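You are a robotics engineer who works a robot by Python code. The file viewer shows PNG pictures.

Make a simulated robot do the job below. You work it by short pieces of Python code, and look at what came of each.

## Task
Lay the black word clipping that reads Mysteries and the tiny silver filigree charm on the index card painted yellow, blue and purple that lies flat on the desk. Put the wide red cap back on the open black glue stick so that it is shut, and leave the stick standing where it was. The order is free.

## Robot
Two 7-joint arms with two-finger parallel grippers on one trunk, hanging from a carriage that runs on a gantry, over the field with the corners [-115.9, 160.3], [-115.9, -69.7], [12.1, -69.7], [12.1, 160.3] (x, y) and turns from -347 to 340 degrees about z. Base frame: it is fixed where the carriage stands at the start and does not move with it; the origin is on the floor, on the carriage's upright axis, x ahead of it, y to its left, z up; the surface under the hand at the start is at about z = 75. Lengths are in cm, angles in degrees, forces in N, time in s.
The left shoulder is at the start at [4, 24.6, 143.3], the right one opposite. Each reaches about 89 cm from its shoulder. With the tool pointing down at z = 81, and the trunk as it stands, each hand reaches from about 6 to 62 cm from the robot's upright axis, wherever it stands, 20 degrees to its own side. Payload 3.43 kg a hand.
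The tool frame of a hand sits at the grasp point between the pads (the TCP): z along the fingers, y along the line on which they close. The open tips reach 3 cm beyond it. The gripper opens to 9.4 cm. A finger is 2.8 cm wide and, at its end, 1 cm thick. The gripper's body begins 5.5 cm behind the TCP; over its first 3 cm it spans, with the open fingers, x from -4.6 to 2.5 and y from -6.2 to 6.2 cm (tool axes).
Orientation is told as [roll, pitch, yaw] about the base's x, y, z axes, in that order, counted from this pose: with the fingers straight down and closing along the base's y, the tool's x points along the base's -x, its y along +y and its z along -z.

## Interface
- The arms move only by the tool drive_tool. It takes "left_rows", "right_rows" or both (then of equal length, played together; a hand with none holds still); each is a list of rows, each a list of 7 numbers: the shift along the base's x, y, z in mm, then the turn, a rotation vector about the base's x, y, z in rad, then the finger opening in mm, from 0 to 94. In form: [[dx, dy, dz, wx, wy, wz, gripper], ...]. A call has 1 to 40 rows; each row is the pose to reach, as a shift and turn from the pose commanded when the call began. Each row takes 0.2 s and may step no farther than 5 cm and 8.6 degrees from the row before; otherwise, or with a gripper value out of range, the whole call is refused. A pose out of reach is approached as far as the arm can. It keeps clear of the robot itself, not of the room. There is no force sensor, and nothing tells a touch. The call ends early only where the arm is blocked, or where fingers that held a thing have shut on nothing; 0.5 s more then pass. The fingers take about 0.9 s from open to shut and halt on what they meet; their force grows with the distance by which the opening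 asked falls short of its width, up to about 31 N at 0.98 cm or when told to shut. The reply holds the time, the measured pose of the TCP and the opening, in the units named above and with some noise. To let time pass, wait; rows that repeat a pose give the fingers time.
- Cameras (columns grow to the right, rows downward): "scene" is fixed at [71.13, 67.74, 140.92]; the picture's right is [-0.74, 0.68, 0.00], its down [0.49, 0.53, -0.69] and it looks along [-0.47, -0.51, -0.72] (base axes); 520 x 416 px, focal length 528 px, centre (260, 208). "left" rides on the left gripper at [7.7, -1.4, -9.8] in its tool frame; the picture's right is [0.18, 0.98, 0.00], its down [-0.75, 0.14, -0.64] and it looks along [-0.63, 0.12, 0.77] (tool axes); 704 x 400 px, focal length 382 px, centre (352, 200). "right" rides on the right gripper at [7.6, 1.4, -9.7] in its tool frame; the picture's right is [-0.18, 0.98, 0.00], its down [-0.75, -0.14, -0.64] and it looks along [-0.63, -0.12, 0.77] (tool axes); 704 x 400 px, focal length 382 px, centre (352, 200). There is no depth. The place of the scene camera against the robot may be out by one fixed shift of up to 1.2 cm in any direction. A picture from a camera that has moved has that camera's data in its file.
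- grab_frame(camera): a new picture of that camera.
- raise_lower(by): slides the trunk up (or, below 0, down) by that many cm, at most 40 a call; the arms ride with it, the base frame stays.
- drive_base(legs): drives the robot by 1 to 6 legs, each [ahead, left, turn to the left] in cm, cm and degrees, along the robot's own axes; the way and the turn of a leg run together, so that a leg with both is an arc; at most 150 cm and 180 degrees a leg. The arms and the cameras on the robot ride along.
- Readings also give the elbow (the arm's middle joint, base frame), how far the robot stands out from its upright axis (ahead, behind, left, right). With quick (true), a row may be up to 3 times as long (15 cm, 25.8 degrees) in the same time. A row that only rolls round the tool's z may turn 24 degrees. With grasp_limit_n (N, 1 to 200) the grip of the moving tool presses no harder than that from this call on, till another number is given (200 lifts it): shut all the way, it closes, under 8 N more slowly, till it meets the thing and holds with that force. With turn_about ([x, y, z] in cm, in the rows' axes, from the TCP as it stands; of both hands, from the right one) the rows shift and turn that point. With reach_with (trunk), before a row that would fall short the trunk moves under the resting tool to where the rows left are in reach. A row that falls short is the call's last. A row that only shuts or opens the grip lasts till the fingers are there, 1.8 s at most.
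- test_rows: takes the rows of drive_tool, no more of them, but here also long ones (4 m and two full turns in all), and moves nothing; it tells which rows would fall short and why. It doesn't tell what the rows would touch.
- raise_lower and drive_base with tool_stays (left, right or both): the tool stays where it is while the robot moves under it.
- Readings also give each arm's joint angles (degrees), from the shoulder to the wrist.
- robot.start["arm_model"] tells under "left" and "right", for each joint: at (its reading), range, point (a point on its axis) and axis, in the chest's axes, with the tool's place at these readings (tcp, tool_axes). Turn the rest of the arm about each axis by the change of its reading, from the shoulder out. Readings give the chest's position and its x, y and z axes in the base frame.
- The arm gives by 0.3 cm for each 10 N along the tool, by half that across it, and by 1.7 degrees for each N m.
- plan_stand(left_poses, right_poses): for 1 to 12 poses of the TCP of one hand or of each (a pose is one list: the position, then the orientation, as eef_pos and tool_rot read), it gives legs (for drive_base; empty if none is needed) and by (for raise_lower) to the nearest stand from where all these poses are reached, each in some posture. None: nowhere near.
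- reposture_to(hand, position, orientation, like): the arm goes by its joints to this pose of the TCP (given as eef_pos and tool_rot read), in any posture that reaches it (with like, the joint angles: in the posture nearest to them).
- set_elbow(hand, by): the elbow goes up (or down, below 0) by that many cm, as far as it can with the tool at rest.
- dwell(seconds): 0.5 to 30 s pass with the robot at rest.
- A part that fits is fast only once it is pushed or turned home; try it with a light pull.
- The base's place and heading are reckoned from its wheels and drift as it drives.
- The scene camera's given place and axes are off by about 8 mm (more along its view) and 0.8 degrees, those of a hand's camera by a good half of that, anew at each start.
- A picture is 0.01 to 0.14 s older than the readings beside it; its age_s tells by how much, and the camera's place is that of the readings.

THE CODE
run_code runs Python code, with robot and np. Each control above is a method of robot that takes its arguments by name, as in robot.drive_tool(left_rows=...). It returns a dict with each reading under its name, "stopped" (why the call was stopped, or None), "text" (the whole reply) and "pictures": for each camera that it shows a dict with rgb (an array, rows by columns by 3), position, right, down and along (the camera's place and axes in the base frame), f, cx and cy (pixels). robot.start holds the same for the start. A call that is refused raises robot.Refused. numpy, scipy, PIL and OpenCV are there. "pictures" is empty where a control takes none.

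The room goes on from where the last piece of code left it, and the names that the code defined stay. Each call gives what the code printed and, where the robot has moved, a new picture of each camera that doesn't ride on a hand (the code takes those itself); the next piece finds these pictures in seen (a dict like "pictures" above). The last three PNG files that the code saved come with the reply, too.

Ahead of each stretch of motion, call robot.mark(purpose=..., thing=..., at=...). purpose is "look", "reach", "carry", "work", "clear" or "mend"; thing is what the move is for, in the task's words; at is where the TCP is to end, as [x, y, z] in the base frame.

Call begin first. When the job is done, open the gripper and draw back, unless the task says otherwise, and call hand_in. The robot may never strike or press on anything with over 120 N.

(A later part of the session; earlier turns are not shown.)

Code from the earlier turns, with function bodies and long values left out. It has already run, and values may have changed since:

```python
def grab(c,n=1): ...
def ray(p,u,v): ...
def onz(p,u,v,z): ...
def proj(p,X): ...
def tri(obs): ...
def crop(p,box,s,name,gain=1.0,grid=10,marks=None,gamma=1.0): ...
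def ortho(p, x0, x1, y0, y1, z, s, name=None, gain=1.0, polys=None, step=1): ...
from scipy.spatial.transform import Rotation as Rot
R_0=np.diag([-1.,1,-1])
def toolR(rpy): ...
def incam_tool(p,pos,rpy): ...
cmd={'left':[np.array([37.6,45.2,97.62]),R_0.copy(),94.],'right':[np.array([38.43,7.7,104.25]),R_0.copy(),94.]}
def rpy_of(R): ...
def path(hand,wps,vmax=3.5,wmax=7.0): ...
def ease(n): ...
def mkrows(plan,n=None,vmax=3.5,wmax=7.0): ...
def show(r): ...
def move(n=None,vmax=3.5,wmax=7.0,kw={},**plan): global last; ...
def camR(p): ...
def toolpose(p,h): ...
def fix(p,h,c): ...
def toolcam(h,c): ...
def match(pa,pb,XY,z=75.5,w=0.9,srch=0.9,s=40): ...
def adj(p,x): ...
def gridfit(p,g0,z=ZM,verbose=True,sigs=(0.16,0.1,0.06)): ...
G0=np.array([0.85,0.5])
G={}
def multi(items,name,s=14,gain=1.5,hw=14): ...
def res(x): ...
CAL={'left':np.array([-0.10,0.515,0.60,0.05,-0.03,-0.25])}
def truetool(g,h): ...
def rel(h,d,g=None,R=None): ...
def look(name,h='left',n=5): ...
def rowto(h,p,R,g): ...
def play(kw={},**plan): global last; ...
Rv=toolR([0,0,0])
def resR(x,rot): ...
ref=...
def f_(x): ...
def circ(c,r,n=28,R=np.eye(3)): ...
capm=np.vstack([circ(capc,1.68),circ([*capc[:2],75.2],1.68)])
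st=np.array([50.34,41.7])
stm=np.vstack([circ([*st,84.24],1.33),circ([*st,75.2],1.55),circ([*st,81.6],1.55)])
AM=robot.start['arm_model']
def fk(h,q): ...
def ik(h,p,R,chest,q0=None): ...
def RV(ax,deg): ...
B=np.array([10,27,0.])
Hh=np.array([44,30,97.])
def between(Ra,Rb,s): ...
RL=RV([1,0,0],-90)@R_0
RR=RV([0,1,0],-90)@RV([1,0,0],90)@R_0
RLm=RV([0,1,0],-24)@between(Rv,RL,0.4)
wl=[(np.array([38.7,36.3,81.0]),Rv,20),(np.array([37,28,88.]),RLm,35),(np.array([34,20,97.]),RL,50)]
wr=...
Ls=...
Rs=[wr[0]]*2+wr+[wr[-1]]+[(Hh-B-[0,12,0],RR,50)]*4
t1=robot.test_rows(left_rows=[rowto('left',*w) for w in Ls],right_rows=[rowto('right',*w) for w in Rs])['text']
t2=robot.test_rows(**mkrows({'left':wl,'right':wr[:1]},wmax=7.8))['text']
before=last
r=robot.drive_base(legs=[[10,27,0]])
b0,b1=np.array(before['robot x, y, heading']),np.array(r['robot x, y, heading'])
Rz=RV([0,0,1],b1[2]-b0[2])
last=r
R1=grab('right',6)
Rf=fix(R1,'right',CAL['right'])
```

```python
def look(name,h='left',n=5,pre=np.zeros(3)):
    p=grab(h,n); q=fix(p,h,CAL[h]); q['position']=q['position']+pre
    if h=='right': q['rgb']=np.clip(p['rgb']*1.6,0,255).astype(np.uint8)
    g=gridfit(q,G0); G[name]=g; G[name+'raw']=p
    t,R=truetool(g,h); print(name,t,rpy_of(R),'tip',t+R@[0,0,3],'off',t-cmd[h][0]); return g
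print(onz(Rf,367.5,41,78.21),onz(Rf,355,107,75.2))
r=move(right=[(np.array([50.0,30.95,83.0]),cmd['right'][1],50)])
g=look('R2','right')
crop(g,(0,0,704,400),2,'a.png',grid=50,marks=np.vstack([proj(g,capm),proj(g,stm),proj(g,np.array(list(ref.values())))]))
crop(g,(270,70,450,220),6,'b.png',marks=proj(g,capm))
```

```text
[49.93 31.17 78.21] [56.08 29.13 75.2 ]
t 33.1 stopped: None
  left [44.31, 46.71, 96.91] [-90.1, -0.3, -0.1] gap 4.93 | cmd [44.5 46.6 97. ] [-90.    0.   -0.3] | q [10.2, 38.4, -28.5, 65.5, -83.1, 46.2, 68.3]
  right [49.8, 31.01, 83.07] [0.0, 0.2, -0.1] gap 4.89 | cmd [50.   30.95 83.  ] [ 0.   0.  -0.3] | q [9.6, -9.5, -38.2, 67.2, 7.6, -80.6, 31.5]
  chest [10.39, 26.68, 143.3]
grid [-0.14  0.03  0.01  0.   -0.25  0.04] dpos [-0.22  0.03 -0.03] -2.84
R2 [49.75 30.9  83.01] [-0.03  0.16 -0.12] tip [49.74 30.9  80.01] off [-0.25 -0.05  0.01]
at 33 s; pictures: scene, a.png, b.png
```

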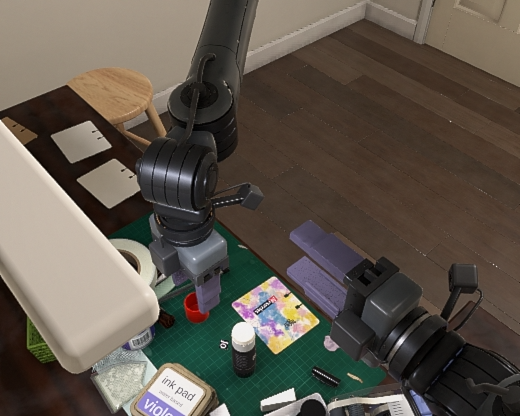

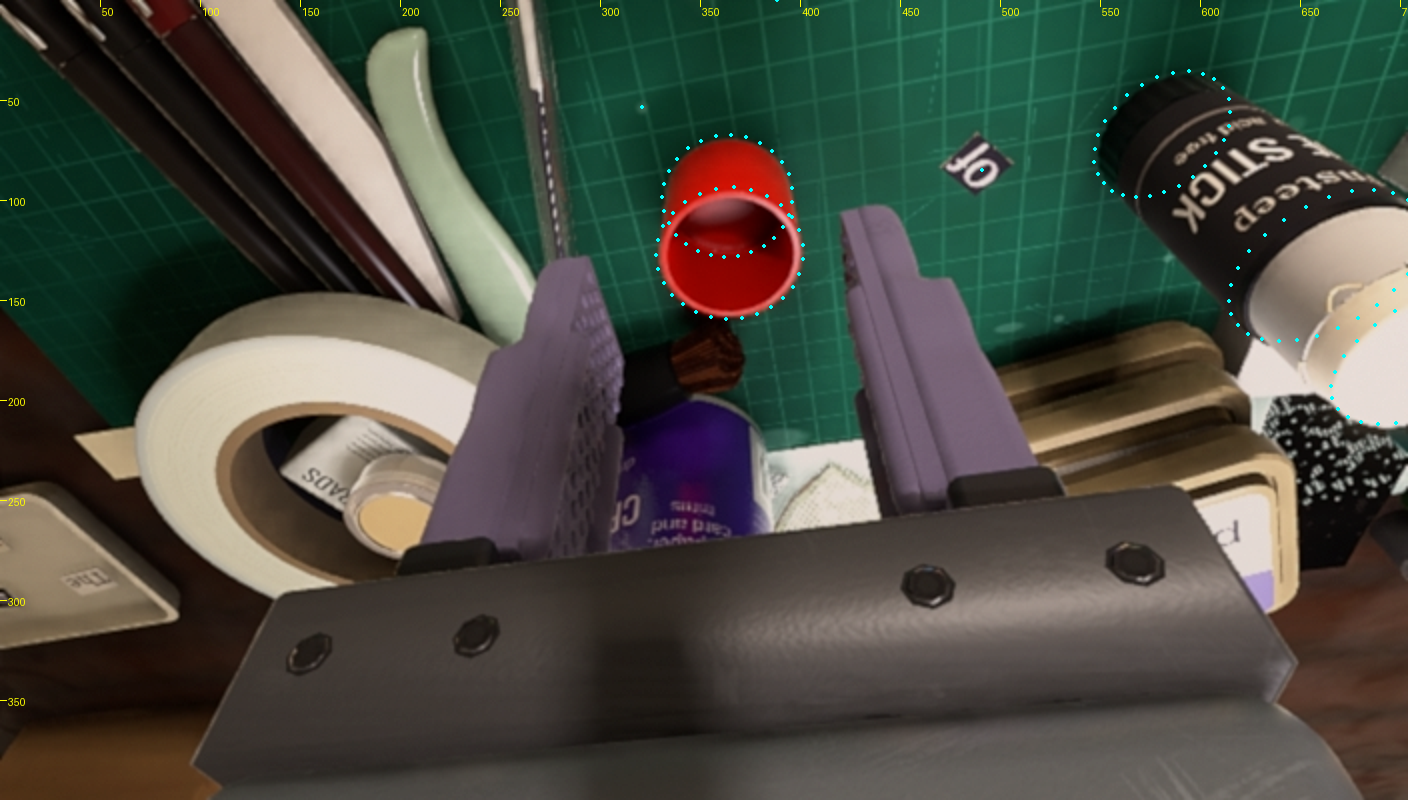

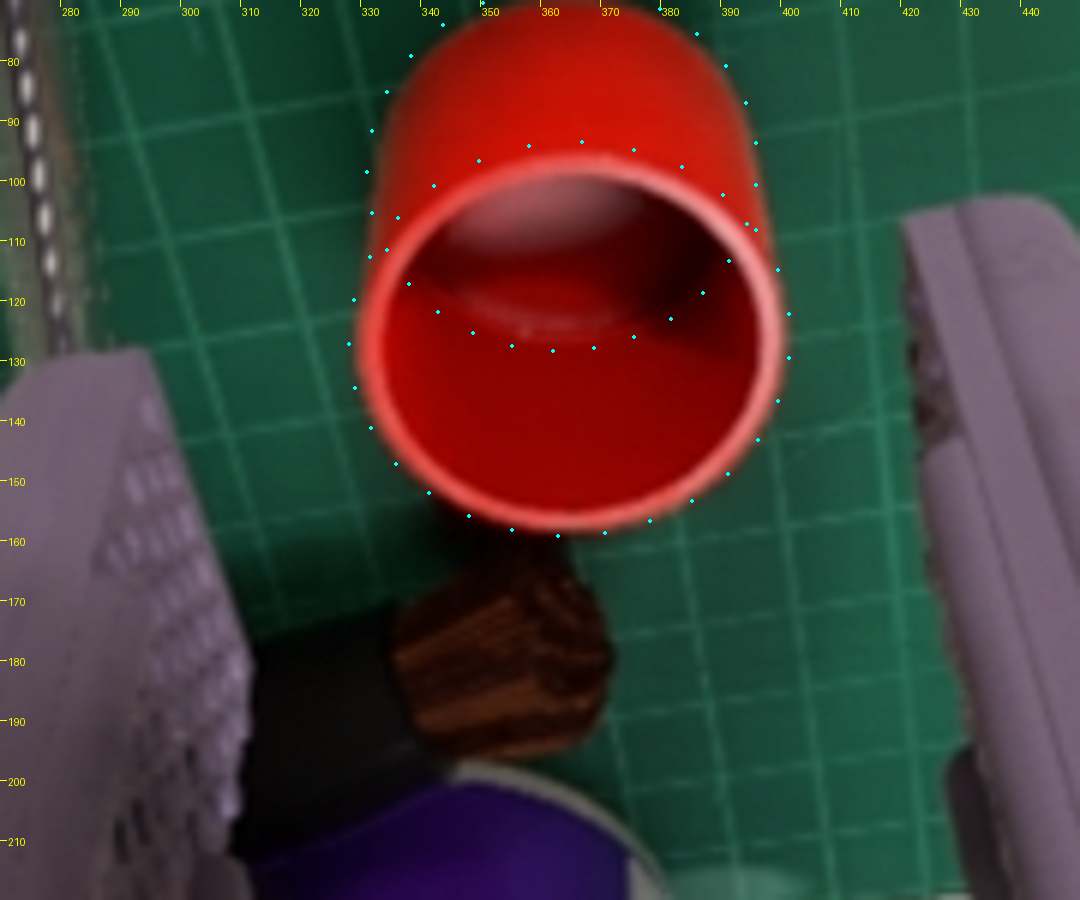

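```python
r=move(right=[rel('right',[0.2,0.14,-3.06],g=45)],n=4)
r=play(right=[rel('right',[0,0,0],g=0)],kw=dict(grasp_limit_n=11))
g=look('R3','right')
capc=np.array([49.96,31.04,78.21]); capm=np.vstack([circ(capc,1.63),circ([*capc[:2],75.2],1.63)])
crop(g,(270,70,450,220),6,'b.png',marks=proj(g,capm))
```

```text
t 34.0 stopped: stopped in row 3 (right hand): the arm was blocked (arm near the robot's body); the commanded pose is now the measured one
  left [44.31, 46.72, 96.91] [-90.1, -0.3, -0.1] gap 4.93 | cmd [44.5 46.6 97. ] [-90.    0.   -0.3] | q [10.2, 38.4, -28.5, 65.5, -83.1, 46.2, 68.3]
  right [49.83, 30.93, 82.66] [0.0, 0.2, -0.1] gap 4.89 | cmd [50.2  31.09 79.94] [ 0.   0.  -0.3] | q [9.7, -9.6, -38.1, 66.4, 7.6, -79.9, 31.5]
  chest [10.38, 26.68, 143.3]
clock: 34.0
left_eef_pos: [44.31, 46.72, 96.91]
left_tool_rot: [-90.1, -0.3, -0.1]
left_finger_gap: 4.93
left_joint angles: [10.2, 38.4, -28.5, 65.5, -83.1, 46.2, 68.3]
left_elbow: [21.98, 71.19, 116.54]
right_eef_pos: [49.83, 30.93, 82.66]
right_tool_rot: [0.0, 0.2, -0.1]
right_finger_gap: 4.89
right_joint angles: [9.7, -9.6, -38.1, 66.4, 7.6, -79.9, 31.5]
right_elbow: [22.24, 9.65, 111.25]
right joints allow a turn about the tool's z of: [0.0, -350.0]
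trunk travel left (down, up): [-66.6, 11.5]
robot x, y, heading: [10.23, 26.37, -0.0]
stands out: [44.9, 9.4, 52.5, 31.2]
chest position: [10.38, 26.68, 143.3]
chest axes: [[1.0, -0.0031, 0.0], [0.0031, 1.0, 0.0], [0.0, 0.0, 1.0]]
stopped in row 3 (right hand): the arm was blocked (arm near the robot's body); the commanded pose is now the measured one
t 37.4 stopped: None
  left [44.31, 46.72, 96.92] [-90.1, -0.3, -0.1] gap 4.93 | cmd [44.5 46.6 97. ] [-90.    0.   -0.3] | q [10.2, 38.4, -28.5, 65.5, -83.1, 46.2, 68.3]
  right [49.83, 30.93, 82.65] [0.1, 0.2, -0.1] gap 0.0 | cmd [50.2  31.09 79.94] [ 0.   0.  -0.3] | q [9.7, -9.6, -38.1, 66.4, 7.6, -79.9, 31.5]
  chest [10.39, 26.68, 143.3]
grid [ 0.03 -0.08  0.07 -0.08 -0.07 -0.06] dpos [-0.03 -0.04  0.06] -2.85
R3 [49.75 30.9  82.66] [-0.01  0.15 -0.12] tip [49.74 30.9  79.66] off [-0.45 -0.19  2.72]
at 37 s; pictures: scene, b.png
```

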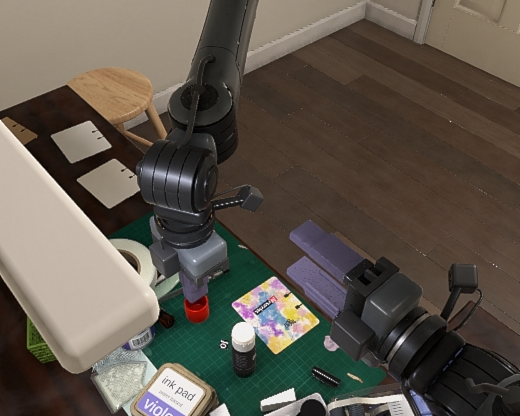

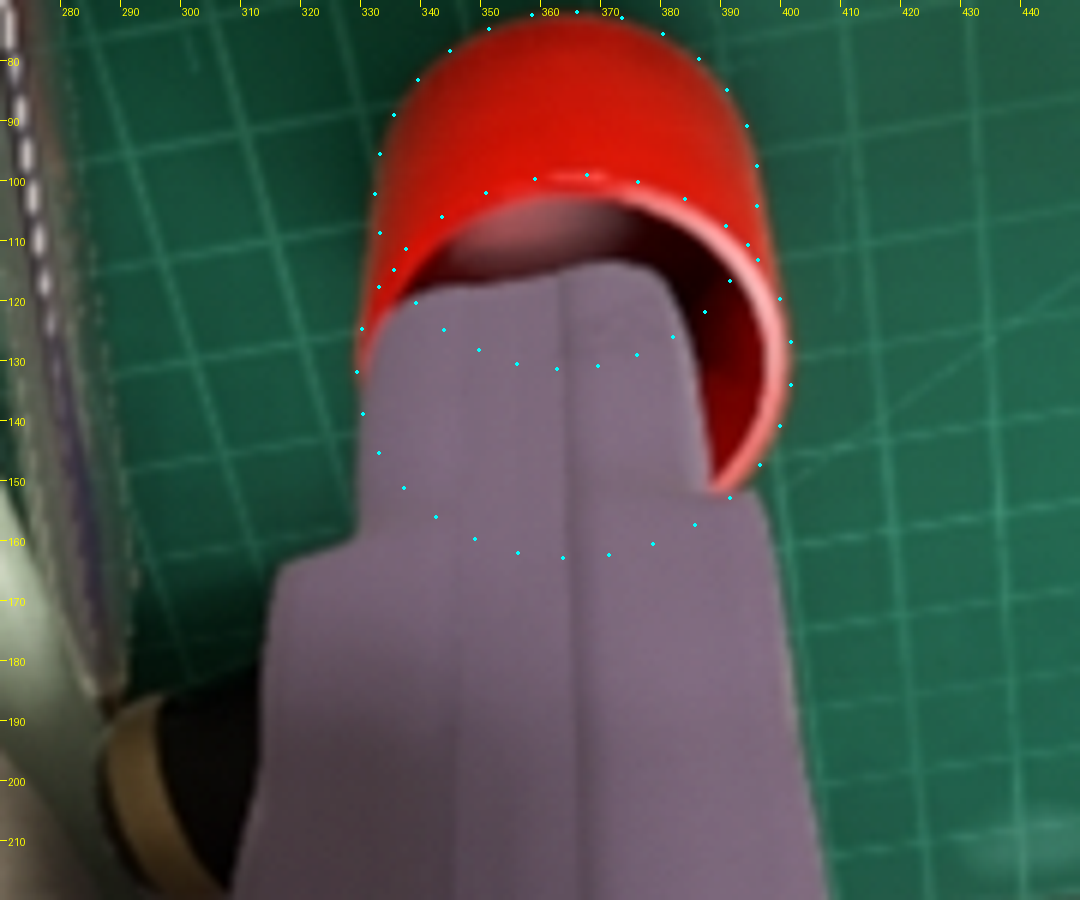

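```python
def resync(r,hs=('left','right')):
    for h in hs: cmd[h][0]=np.array(r[h+'_eef_pos'],float); cmd[h][1]=toolR(r[h+'_tool_rot'])
resync(last)
_move,_play=move,play
def move(**k):
    r=_move(**k)
    if r['stopped']: resync(r,[h for h in k if h in cmd]); raise RuntimeError(r['stopped'])
    return r
def play(**k):
    r=_play(**k)
    if r['stopped']: resync(r,[h for h in k if h in cmd]); raise RuntimeError(r['stopped'])
    return r
print(robot.test_rows(**mkrows({'right':[rel('right',[0.2,0.14,-2.7],g=45)]},n=4))['text'])
print(robot.test_rows(**mkrows({'right':[rel('right',[0.2,0.14,-2.7],g=45)]},n=1))['text'])
```

```text
every row is in reach
every row is in reach
at 37 s; pictures: scene
```

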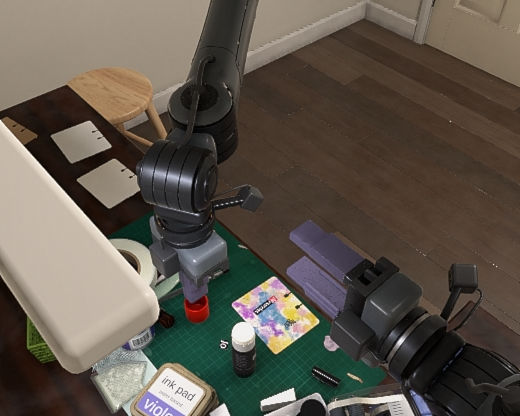

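```python
robot.mark(purpose='mend',thing='wide red cap',at=[50.0,31.05,79.95])
r=robot.set_elbow(hand='right',by=1.5); last=r; show(r); print(r['right_elbow'])
resync(r,['right'])
g=look('R4','right'); t,R=truetool(g,'right'); d=np.array([49.96,31.04,79.95])-t; print(d)
ws=[rel('right',[0,0,0],g=46)]+[rel('right',d*s,g=46) for s in (0.15,0.5,0.85,1)]
tt=robot.test_rows(right_rows=[rowto('right',*w) for w in ws])['text']; print(tt)
if tt=='every row is in reach' and np.abs(d[:2]).max()<0.6:
    robot.mark(purpose='reach',thing='wide red cap',at=[50.0,31.05,79.95])
    r=play(right=ws,kw=dict(grasp_limit_n=200))
    g=look('R5','right')
    crop(g,(270,70,450,220),6,'b.png',marks=proj(g,capm))
```

```text
t 38.9 stopped: None
  left [44.33, 46.72, 96.92] [-90.1, -0.3, -0.1] gap 4.93 | cmd [44.31 46.72 96.92] [-90.1  -0.3  -0.1] | q [10.2, 38.4, -28.6, 65.4, -83.1, 46.3, 68.2]
  right [49.87, 30.91, 82.67] [0.0, 0.1, -0.1] gap 0.0 | cmd [49.83 30.93 82.65] [ 0.1  0.2 -0.1] | q [18.1, -4.6, -41.4, 62.1, -38.0, -75.9, 78.0]
  chest [10.4, 26.67, 143.32]
[26.82, 6.68, 112.05]
grid [ 0.02 -0.08  0.07 -0.08 -0.07 -0.06] dpos [-0.03 -0.04  0.06] -2.82
R4 [49.8  30.88 82.68] [-0.07  0.06 -0.14] tip [49.79 30.87 79.68] off [-0.07 -0.03  0.01]
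[ 0.16  0.16 -2.73]
every row is in reach
t 40.9 stopped: None
  left [44.31, 46.71, 96.91] [-90.1, -0.3, -0.1] gap 4.93 | cmd [44.31 46.72 96.92] [-90.1  -0.3  -0.1] | q [10.2, 38.4, -28.6, 65.4, -83.1, 46.2, 68.2]
  right [50.03, 31.11, 79.88] [0.0, 0.2, -0.2] gap 4.58 | cmd [50.03 31.07 79.94] [ 0.   0.1 -0.1] | q [20.5, -5.2, -44.9, 54.8, -33.5, -70.0, 76.0]
  chest [10.39, 26.67, 143.32]
grid [-0.05 -0.09  0.   -0.1  -0.07 -0.05] dpos [-0.07 -0.06 -0.01] -2.59
R5 [49.92 31.   79.89] [-0.09  0.11 -0.18] tip [49.91 30.99 76.89] off [-0.11 -0.08 -0.04]
at 41 s; pictures: scene, b.png
```

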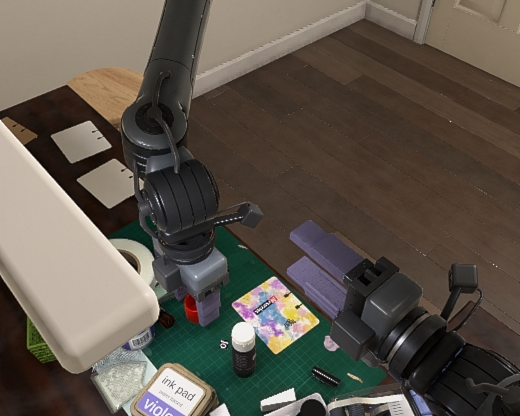

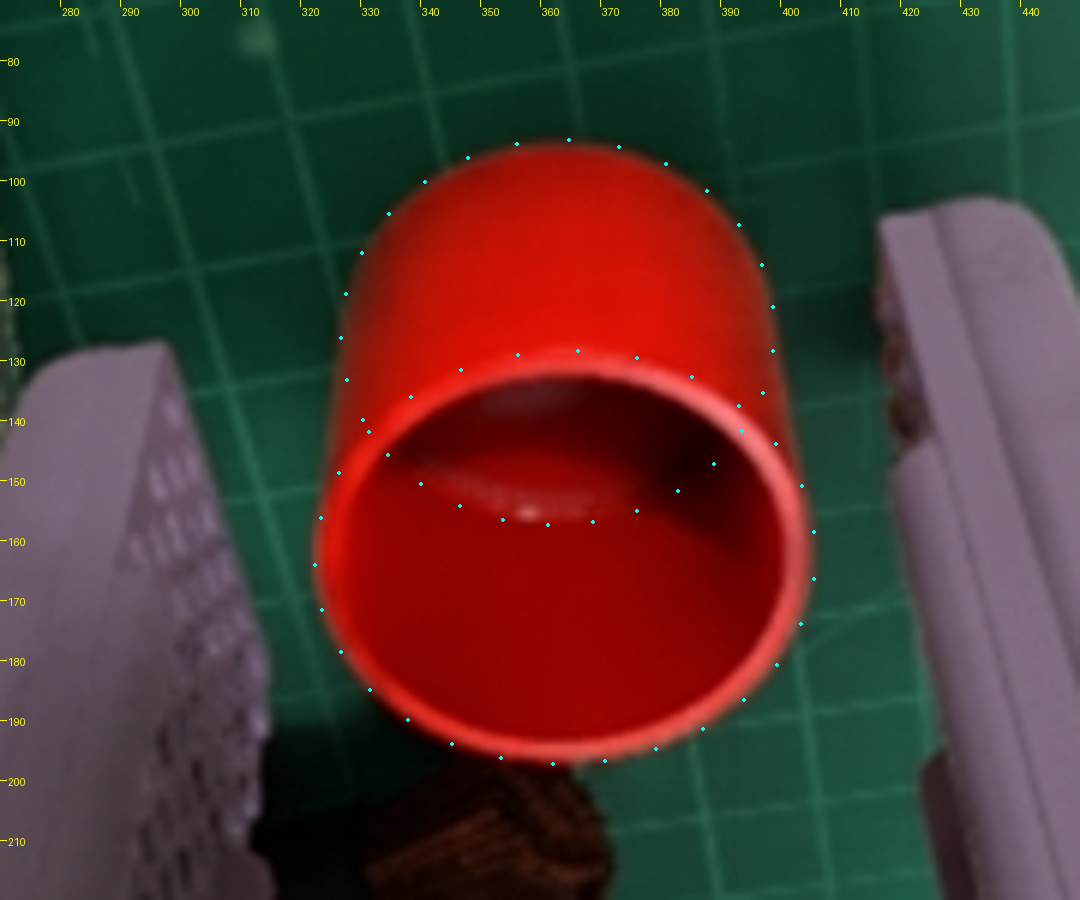

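```python
r=play(right=[rel('right',[0,0,0],g=0)],kw=dict(grasp_limit_n=11))
g=look('R6','right')
crop(g,(270,70,450,220),5,'b.png',marks=proj(g,capm))
t,R=truetool(g,'right'); print('rim in tool',R.T@(capc-t))
Hh=np.array([44.3,31.5,97.])   # cap centre at hand-over
RRm=RV([0,1,0],-12)@between(R_0,RR,0.38)
wr=[(cmd['right'][0]+[-0.2,0,3.5],R_0,0),(np.array([47.5,29.0,90.5]),RRm,0),(Hh-[0,3.2,0],RR,0)]
wl=[(Hh+[0,2.85+4.5,0],RL,50)]
rows=mkrows({'left':wl,'right':wr},wmax=7.8); print(len(rows['right_rows']),robot.test_rows(**rows)['text'])
HP=np.array([[10.5,0,-10.5],[-4.6,2,-5.5],[-4.6,-2,-5.5],[2.5,6.2,-5.5],[2.5,-6.2,-5.5],[-2.5,6.2,-5.5],[-2.5,-6.2,-5.5],[0,0,4.7],[0,0,-19]])
def sweep(h,rows):
    for w in rows:
        p=cmd[h][0]+np.array(w[:3])/10;R=Rot.from_rotvec(w[3:6]).as_matrix()@cmd[h][1];Q=p+HP@R.T
        print('cam',Q[0],'body low',Q[1:7][Q[1:7,2].argmin()],'maxx',Q[:,0].max().round(1),'end',Q[7],'wrist',Q[8])
sweep('right',rows['right_rows'][::2])
```

```text
t 42.3 stopped: None
  left [44.32, 46.72, 96.92] [-90.1, -0.3, -0.1] gap 4.93 | cmd [44.31 46.72 96.92] [-90.1  -0.3  -0.1] | q [10.2, 38.4, -28.6, 65.4, -83.1, 46.2, 68.2]
  right [50.05, 31.13, 79.89] [0.0, 0.2, -0.2] gap 3.28 | cmd [50.03 31.07 79.94] [ 0.   0.1 -0.1] | q [20.5, -5.2, -44.9, 54.7, -33.5, -70.0, 76.0]
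  chest [10.39, 26.68, 143.32]
grid [-0.05 -0.1  -0.   -0.1  -0.07 -0.05] dpos [-0.07 -0.06 -0.01] -2.61
R6 [49.94 31.02 79.9 ] [-0.08  0.11 -0.2 ] tip [49.93 31.02 76.9 ] off [-0.09 -0.05 -0.04]
rim in tool [-0.02  0.02  1.69]
20 every row is in reach
cam [39.52 31.09 91.09] body low [54.61 29.07 86.07] maxx 54.6 end [50.   31.07 75.88] wrist [50.03 31.07 99.58]
cam [38.77 30.4  94.26] body low [47.2  24.62 89.45] maxx 54.1 end [49.92 31.19 79.55] wrist [ 48.88  30.51 103.22]
cam [36.81 27.16 94.4 ] body low [46.74 23.22 90.77] maxx 52.7 end [50.14 31.32 82.31] wrist [ 45.02  27.45 105.12]
cam [35.63 23.8  93.2 ] body low [46.54 21.72 91.18] maxx 51.2 end [50.09 31.23 84.43] wrist [ 41.66  23.78 105.29]
cam [35.36 20.95 91.47] body low [46.64 20.61 91.42] maxx 50.2 end [49.82 31.31 86.5 ] wrist [ 39.08  20.16 104.44]
cam [36.24 18.7  90.18] body low [47.31 20.17 91.81] maxx 50.2 end [49.14 31.86 88.83] wrist [ 38.34  16.56 103.36]
cam [37.88 17.16 88.96] body low [48.23 20.23 92.27] maxx 50.3 end [48.13 32.37 91.17] wrist [ 38.88  13.37 101.89]
cam [40.01 16.55 87.83] body low [49.16 20.77 92.9 ] maxx 50.4 end [46.89 32.74 93.44] wrist [ 40.27  11.   100.14]
cam [42.43 16.9  86.93] body low [50.   21.78 93.73] maxx 50.5 end [45.47 32.95 95.55] wrist [42.38  9.62 98.31]
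cam [44.09 17.67 86.54] body low [50.45 22.68 94.41] maxx 50.5 end [44.43 33.   96.85] wrist [44.08  9.3  97.14]
at 42 s; pictures: scene, b.png
```

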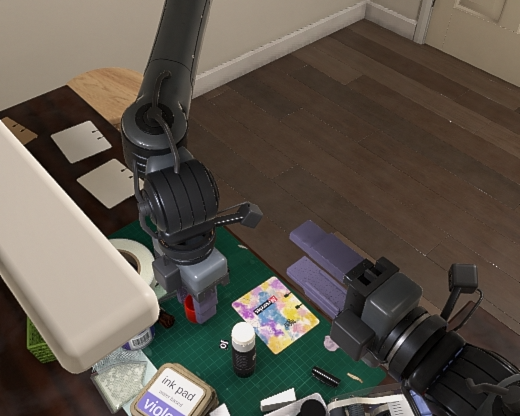

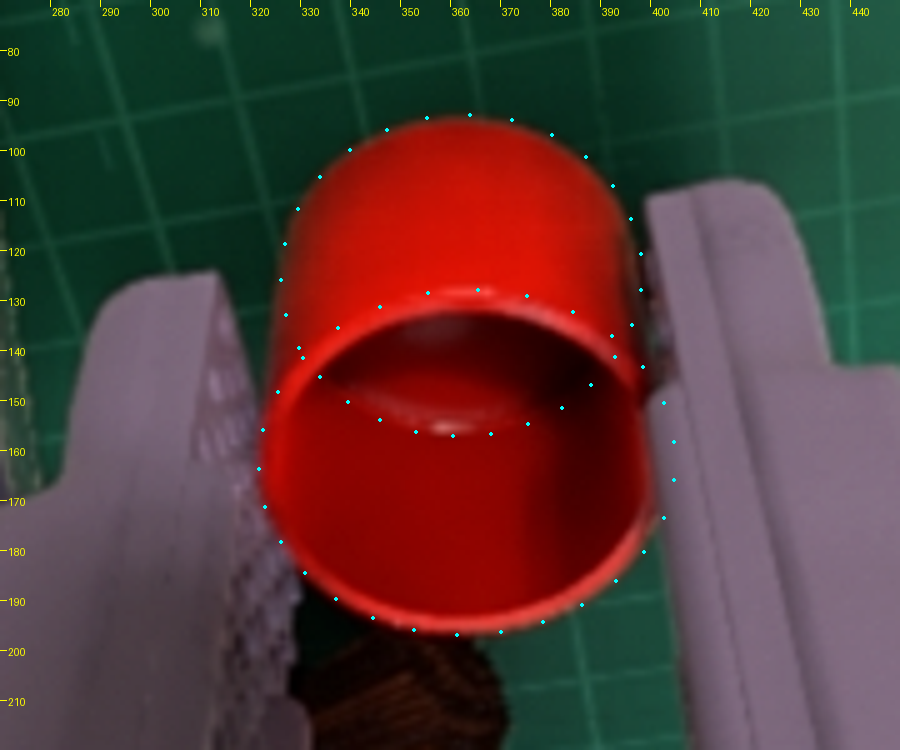

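```python
robot.mark(purpose='carry',thing='wide red cap',at=[float(x) for x in Hh-[0,3.2,0]])
r=move(left=wl,right=wr,wmax=7.8)
Lh=fix(grab('left',5),'left',CAL['left']); Rraw=grab('right',5); Rh=fix(Rraw,'right',CAL['right'])
tr,Rr=np.array(r['right_eef_pos']),toolR(r['right_tool_rot'])
cm=np.vstack([circ(tr+Rr@[0,0,1.69],1.64,R=Rr),circ(tr+Rr@[0,0,4.7],1.62,R=Rr)])
crop(Lh,(220,30,480,260),4,'a.png',marks=proj(Lh,cm),gain=1.4,grid=20)
crop(Rh,(220,20,500,260),4,'b.png',marks=proj(Rh,cm),gain=2,grid=20)
```

```text
t 46.8 stopped: None
  left [44.32, 38.79, 97.0] [-90.1, -0.2, -0.1] gap 4.93 | cmd [44.3  38.85 97.  ] [-90.   0.   0.] | q [7.3, 35.9, -32.8, 76.7, -66.6, 42.3, 82.0]
code9:41: UserWarning: Gimbal lock detected. Setting third angle to zero since it is not possible to uniquely determine all angles.
  show(r)
  right [44.22, 28.35, 97.11] [55.2, -89.8, 34.7] gap 3.28 | cmd [44.3 28.3 97. ] [ 90. -90.   0.] | q [29.1, 36.6, -82.9, 85.7, -7.7, 40.9, 28.4]
  chest [10.37, 26.68, 143.27]
at 47 s; pictures: scene, a.png, b.png
```

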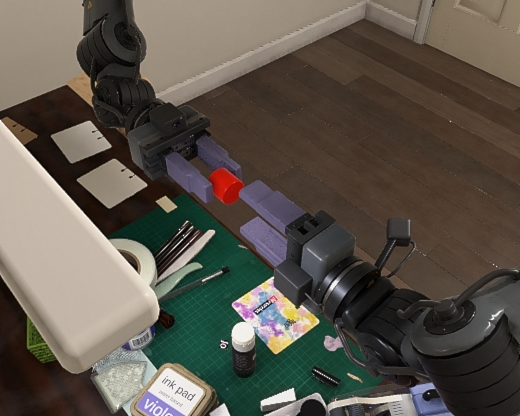

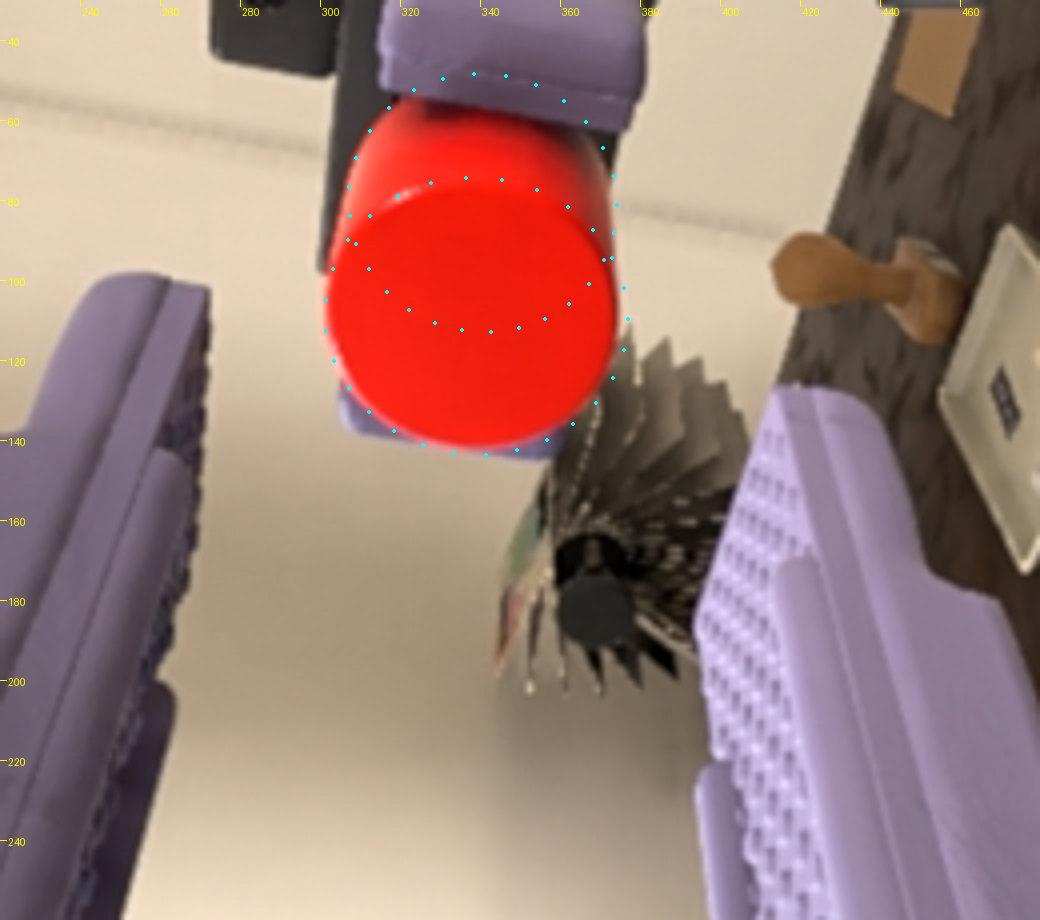

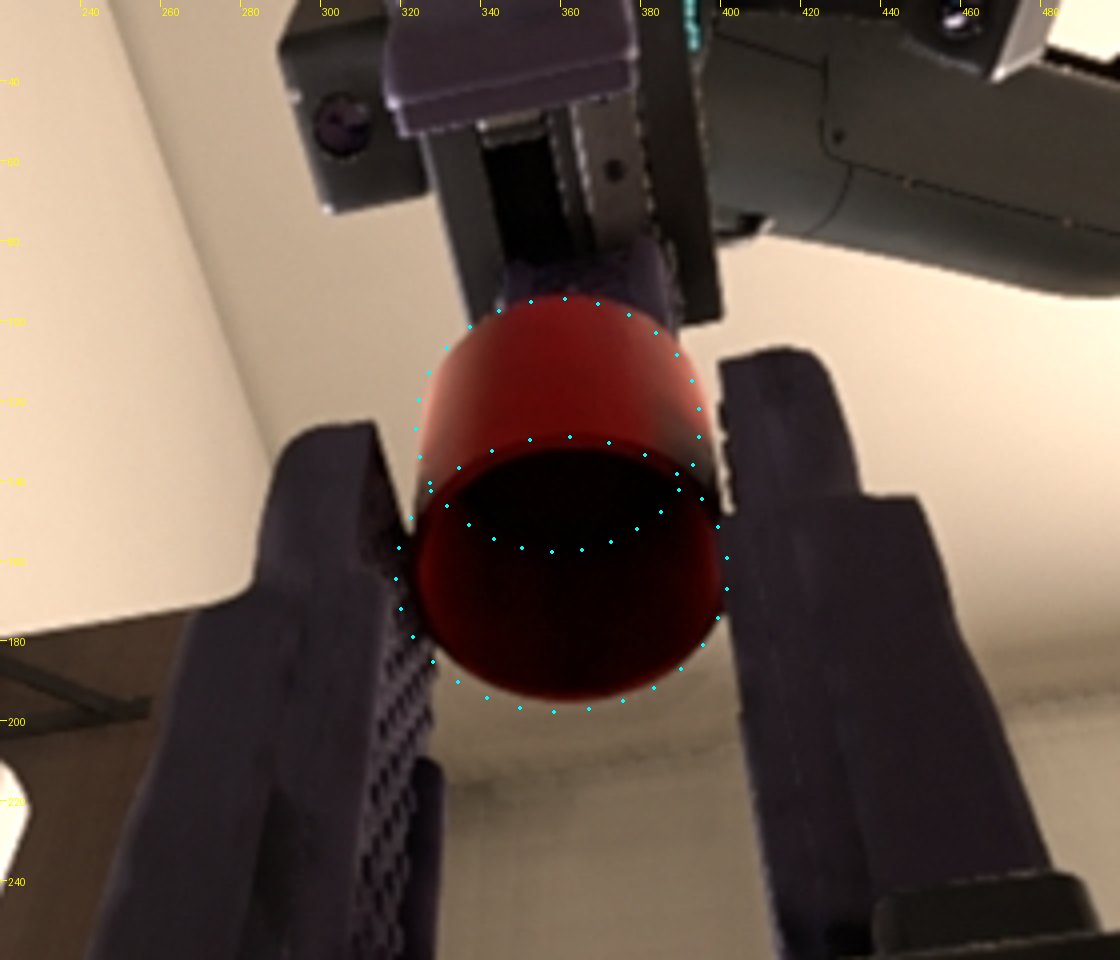

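```python
import warnings; warnings.filterwarnings('ignore')
w=[rel('left',[-0.1,-4.5,0.15],g=44)]
tt=robot.test_rows(**mkrows({'left':w},n=5))['text']; print(tt)
assert tt=='every row is in reach'
robot.mark(purpose='reach',thing='wide red cap',at=[float(x) for x in w[0][0]])
r=move(left=w,n=5)
def tcam(h,n=5):
    p=grab(h,n); q=toolcam(h,CAL[h]); q['rgb']=p['rgb']; return q
Lt=tcam('left'); Rt=tcam('right')
cml=np.vstack([circ([0,0,1.25],1.62),circ([0,0,4.25],1.64)])
crop(Lt,(250,60,440,230),6,'a.png',marks=proj(Lt,cml),gain=1.4)
crop(Rt,(220,20,500,260),4,'b.png',gain=2,grid=20)
```

```text
every row is in reach
t 48.3 stopped: None
  left [44.22, 34.22, 97.22] [-89.7, 0.1, -0.1] gap 4.38 | cmd [44.2  34.35 97.15] [-90.   0.   0.] | q [6.1, 31.7, -32.2, 79.7, -63.7, 36.4, 85.4]
  right [44.21, 28.34, 97.16] [16.4, -89.9, 73.5] gap 3.28 | cmd [44.3 28.3 97. ] [ 90. -90.   0.] | q [29.2, 36.7, -83.0, 85.8, -7.7, 40.8, 28.4]
  chest [10.39, 26.68, 143.27]
at 48 s; pictures: scene, a.png, b.png
```

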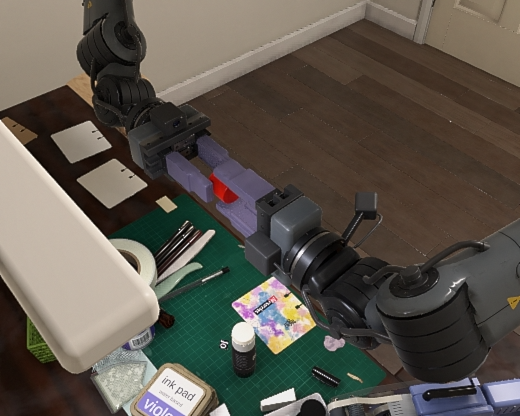

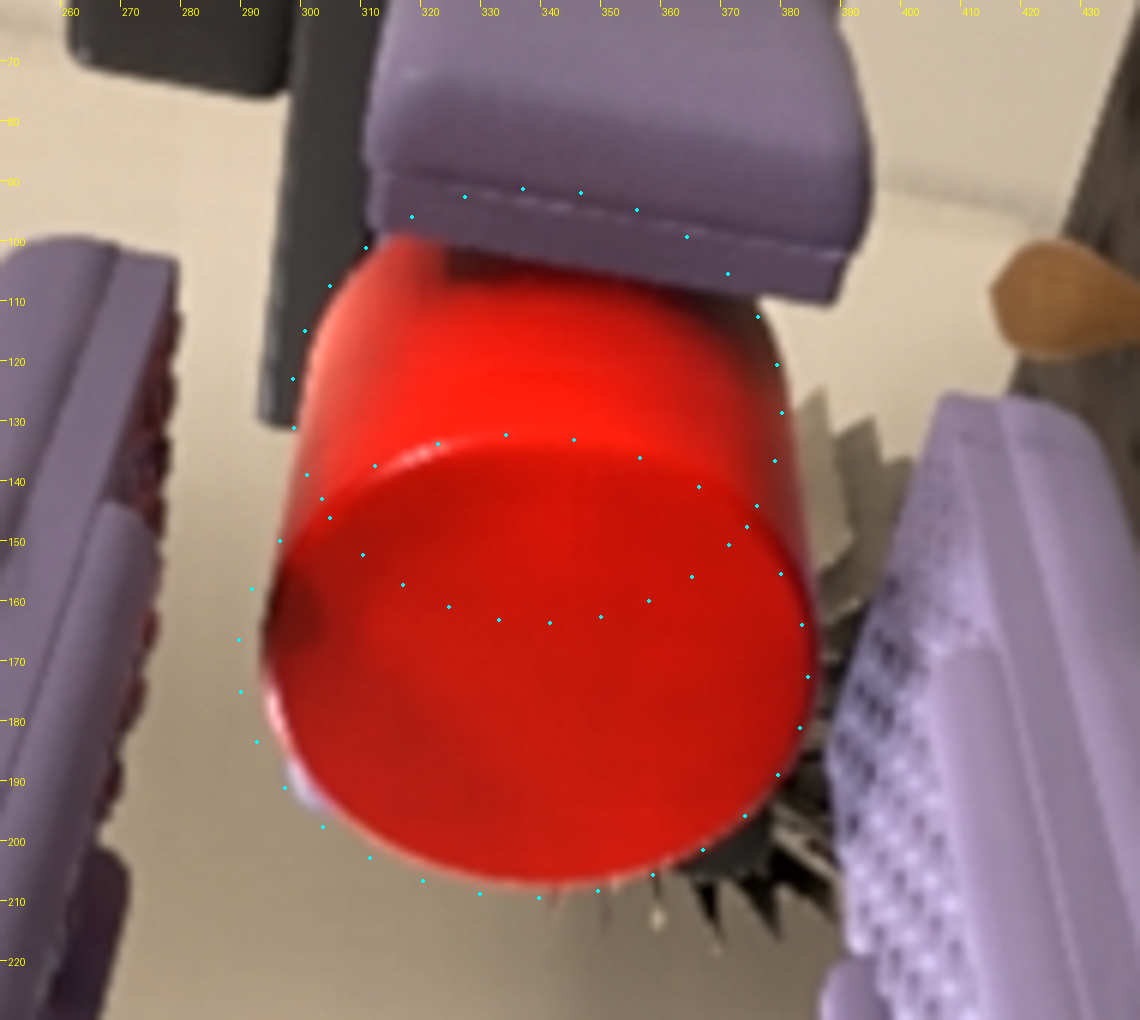

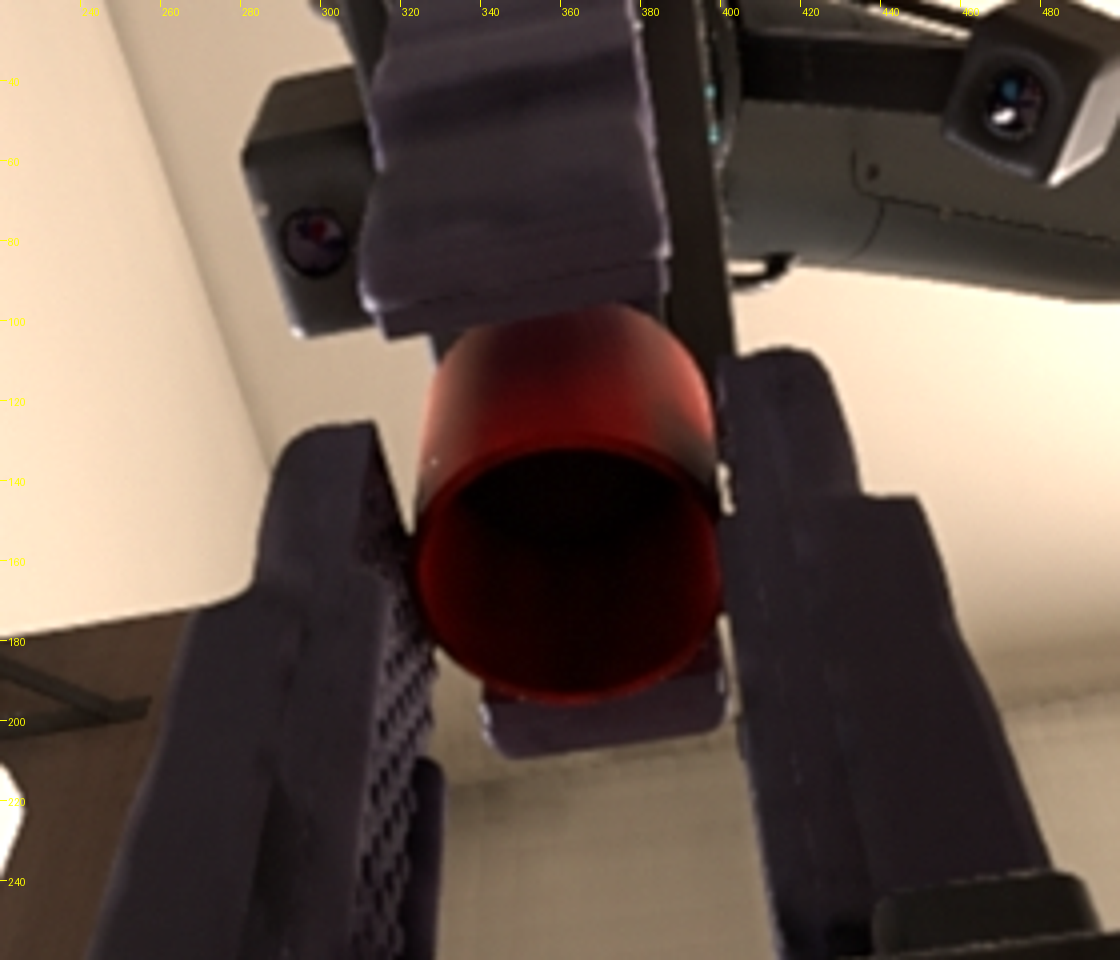

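```python
r=play(left=[rel('left',[0,0,0],g=0)],kw=dict(grasp_limit_n=25))
assert 3.0<r['left_finger_gap']<3.45
robot.mark(purpose='clear',thing='wide red cap',at=[43,22,97])
r=play(right=[rel('right',[0,0,0],g=52)])
Lt=tcam('left')
cml=np.vstack([circ([0,0,1.2],1.58),circ([0,0,4.2],1.64)])
crop(Lt,(250,60,440,230),6,'a.png',marks=proj(Lt,cml),gain=1.4)
wl=[(cmd['left'][0]+[0,2.5,0],RL,0),(np.array([48,39.5,94.]),RLm,0),(np.array([50.4,41.75,90.2]),Rv,0)]
wr=[(cmd['right'][0]+[-1,-8,0],RR,52)]
rows=mkrows({'left':wl,'right':wr},wmax=7.8)
# the right hand backs off first
n=len(rows['left_rows']); e=np.r_[ease(5),np.ones(n-5)]
rows['right_rows']=[rowto('right',cmd['right'][0]+np.array([0,-7,0])*s_,RR,52) for s_ in e]
print(n,robot.test_rows(**rows)['text'])
sweep('left',rows['left_rows'][::2])
```

```text
t 49.2 stopped: None
  left [44.22, 34.24, 97.19] [-89.8, -0.1, 0.0] gap 3.17 | cmd [44.2  34.35 97.15] [-90.   0.   0.] | q [6.2, 31.7, -32.3, 79.6, -63.7, 36.6, 85.1]
  right [44.11, 28.41, 97.18] [-28.9, -89.9, 118.9] gap 3.28 | cmd [44.3 28.3 97. ] [ 90. -90.   0.] | q [29.2, 36.7, -83.0, 85.9, -7.7, 40.8, 28.3]
  chest [10.38, 26.68, 143.27]
t 50.2 stopped: None
  left [44.24, 34.22, 97.19] [-90.1, 0.0, 0.0] gap 3.18 | cmd [44.2  34.35 97.15] [-90.   0.   0.] | q [6.3, 31.5, -32.4, 79.2, -63.8, 37.0, 85.2]
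  right [44.26, 28.29, 97.04] [-26.4, -89.8, 116.5] gap 5.11 | cmd [44.3 28.3 97. ] [ 90. -90.   0.] | q [29.2, 36.6, -83.0, 85.6, -7.7, 41.0, 28.2]
  chest [10.39, 26.68, 143.27]
17 every row is in reach
cam [33.7  45.53 97.15] body low [41.7  40.53 90.95] maxx 48.8 end [44.2  30.33 97.15] wrist [44.2  54.03 97.15]
cam [33.56 47.67 97.66] body low [41.9  43.42 91.34] maxx 48.8 end [44.38 32.73 96.66] wrist [43.86 56.32 98.87]
cam [33.69 47.72 98.38] body low [42.84 45.45 92.16] maxx 49.3 end [45.48 33.89 95.02] wrist [ 43.27  56.21 102.69]
cam [34.23 47.02 98.38] body low [44.05 46.68 92.8 ] maxx 50.1 end [47.13 34.88 93.11] wrist [ 42.81  54.58 105.57]
cam [34.8  46.05 97.84] body low [45.09 47.45 93.42] maxx 50.7 end [48.87 36.06 91.26] wrist [ 42.17  51.97 107.49]
cam [35.66 45.22 98.62] body low [45.7  48.06 94.32] maxx 51.7 end [49.82 37.65 89.48] wrist [ 43.18  49.11 109.14]
cam [ 37.28  43.95 100.07] body low [46.5  48.27 95.17] maxx 53.1 end [50.17 39.42 87.63] wrist [ 46.16  45.95 110.06]
cam [ 39.15  42.39 100.67] body low [47.48 48.09 95.63] maxx 54.5 end [50.36 41.12 86.04] wrist [ 49.23  42.87 109.65]
cam [ 39.9   41.75 100.7 ] body low [55.   43.75 95.7 ] maxx 55.0 end [50.4  41.75 85.5 ] wrist [ 50.4   41.75 109.2 ]
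at 50 s; pictures: scene, a.png
```

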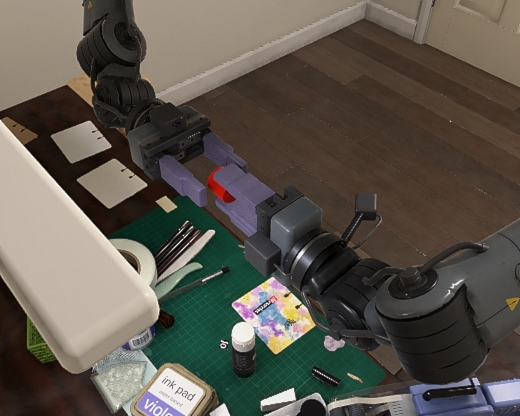

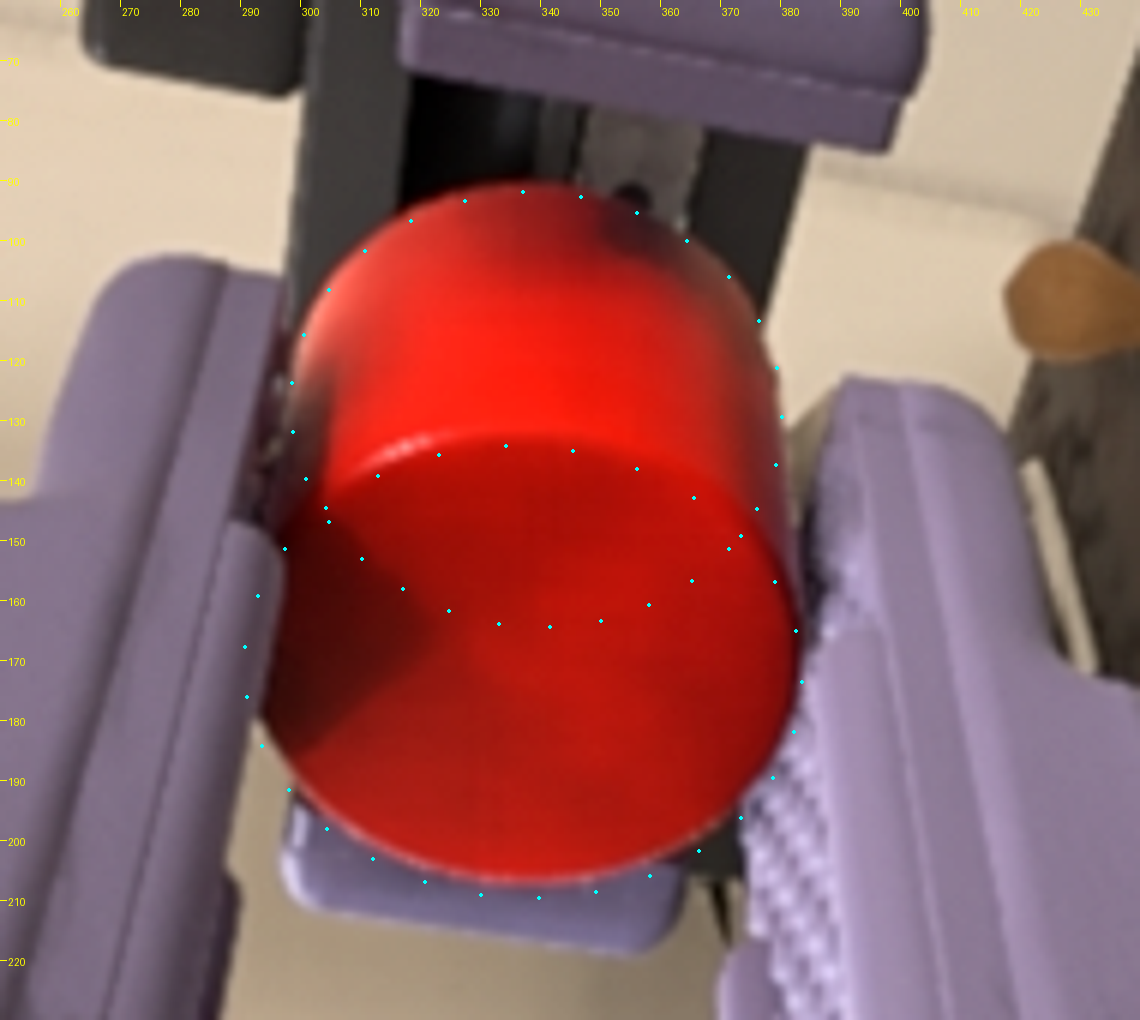

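```python
wl=[(cmd['left'][0]+[0,2.5,0],RL,0),(np.array([48,39.5,94.3]),RLm,0),(np.array([50.45,41.8,90.6]),Rv,0)]
rows=mkrows({'left':wl},wmax=7.8)
n=len(rows['left_rows']); e=np.r_[ease(5),np.ones(n-5)]
ls=[(cmd['left'][0]+np.array(w[:3])/10,Rot.from_rotvec(w[3:6]).as_matrix()@cmd['left'][1],0) for w in rows['left_rows']]
rs=[(cmd['right'][0]+np.array([0,-7,0])*s_,RR,52) for s_ in e]
tt=robot.test_rows(left_rows=[rowto('left',*w) for w in ls+[(wl[-1][0]-[0,0,k],Rv,0) for k in range(1,7)]],right_rows=[rowto('right',*w) for w in rs+[rs[-1]]*6])['text']; print(tt)
assert tt=='every row is in reach'
robot.mark(purpose='carry',thing='wide red cap',at=[50.45,41.8,86.1])
r=play(left=ls,right=rs)
g=look('C1',pre=np.array([-0.07,-0.06,0]))
stm=np.vstack([circ([*st,84.24],1.33),circ([*st,75.2],1.45),circ([*st,81.85],1.45),circ([*st,83.6],1.45)])
crop(g,(0,0,704,400),2,'a.png',grid=50,marks=proj(g,np.array(list(ref.values()))))
crop(g,(260,0,420,220),6,'b.png',marks=proj(g,stm),gamma=0.8)
```

```text
every row is in reach
t 54.0 stopped: None
  left [50.25, 41.83, 90.62] [-0.1, -0.2, 0.1] gap 3.18 | cmd [50.45 41.8  90.6 ] [0. 0. 0.] | q [37.6, 29.5, -62.5, 88.6, -83.3, -43.5, 135.3]
  right [44.16, 21.38, 97.13] [-29.7, -90.0, 119.8] gap 5.11 | cmd [44.3 21.3 97. ] [ 90. -90.   0.] | q [29.8, 44.5, -84.0, 86.7, -6.6, 47.8, 29.0]
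  chest [10.38, 26.68, 143.35]
grid [-0.09 -0.07  0.05  0.01  0.1  -0.04] dpos [-0.06 -0.06  0.07] -3.13
C1 [50.33 41.71 90.67] [-0.12 -0.07  0.05] tip [50.33 41.7  87.67] off [-0.12 -0.09  0.07]
at 54 s; pictures: scene, a.png, b.png
```

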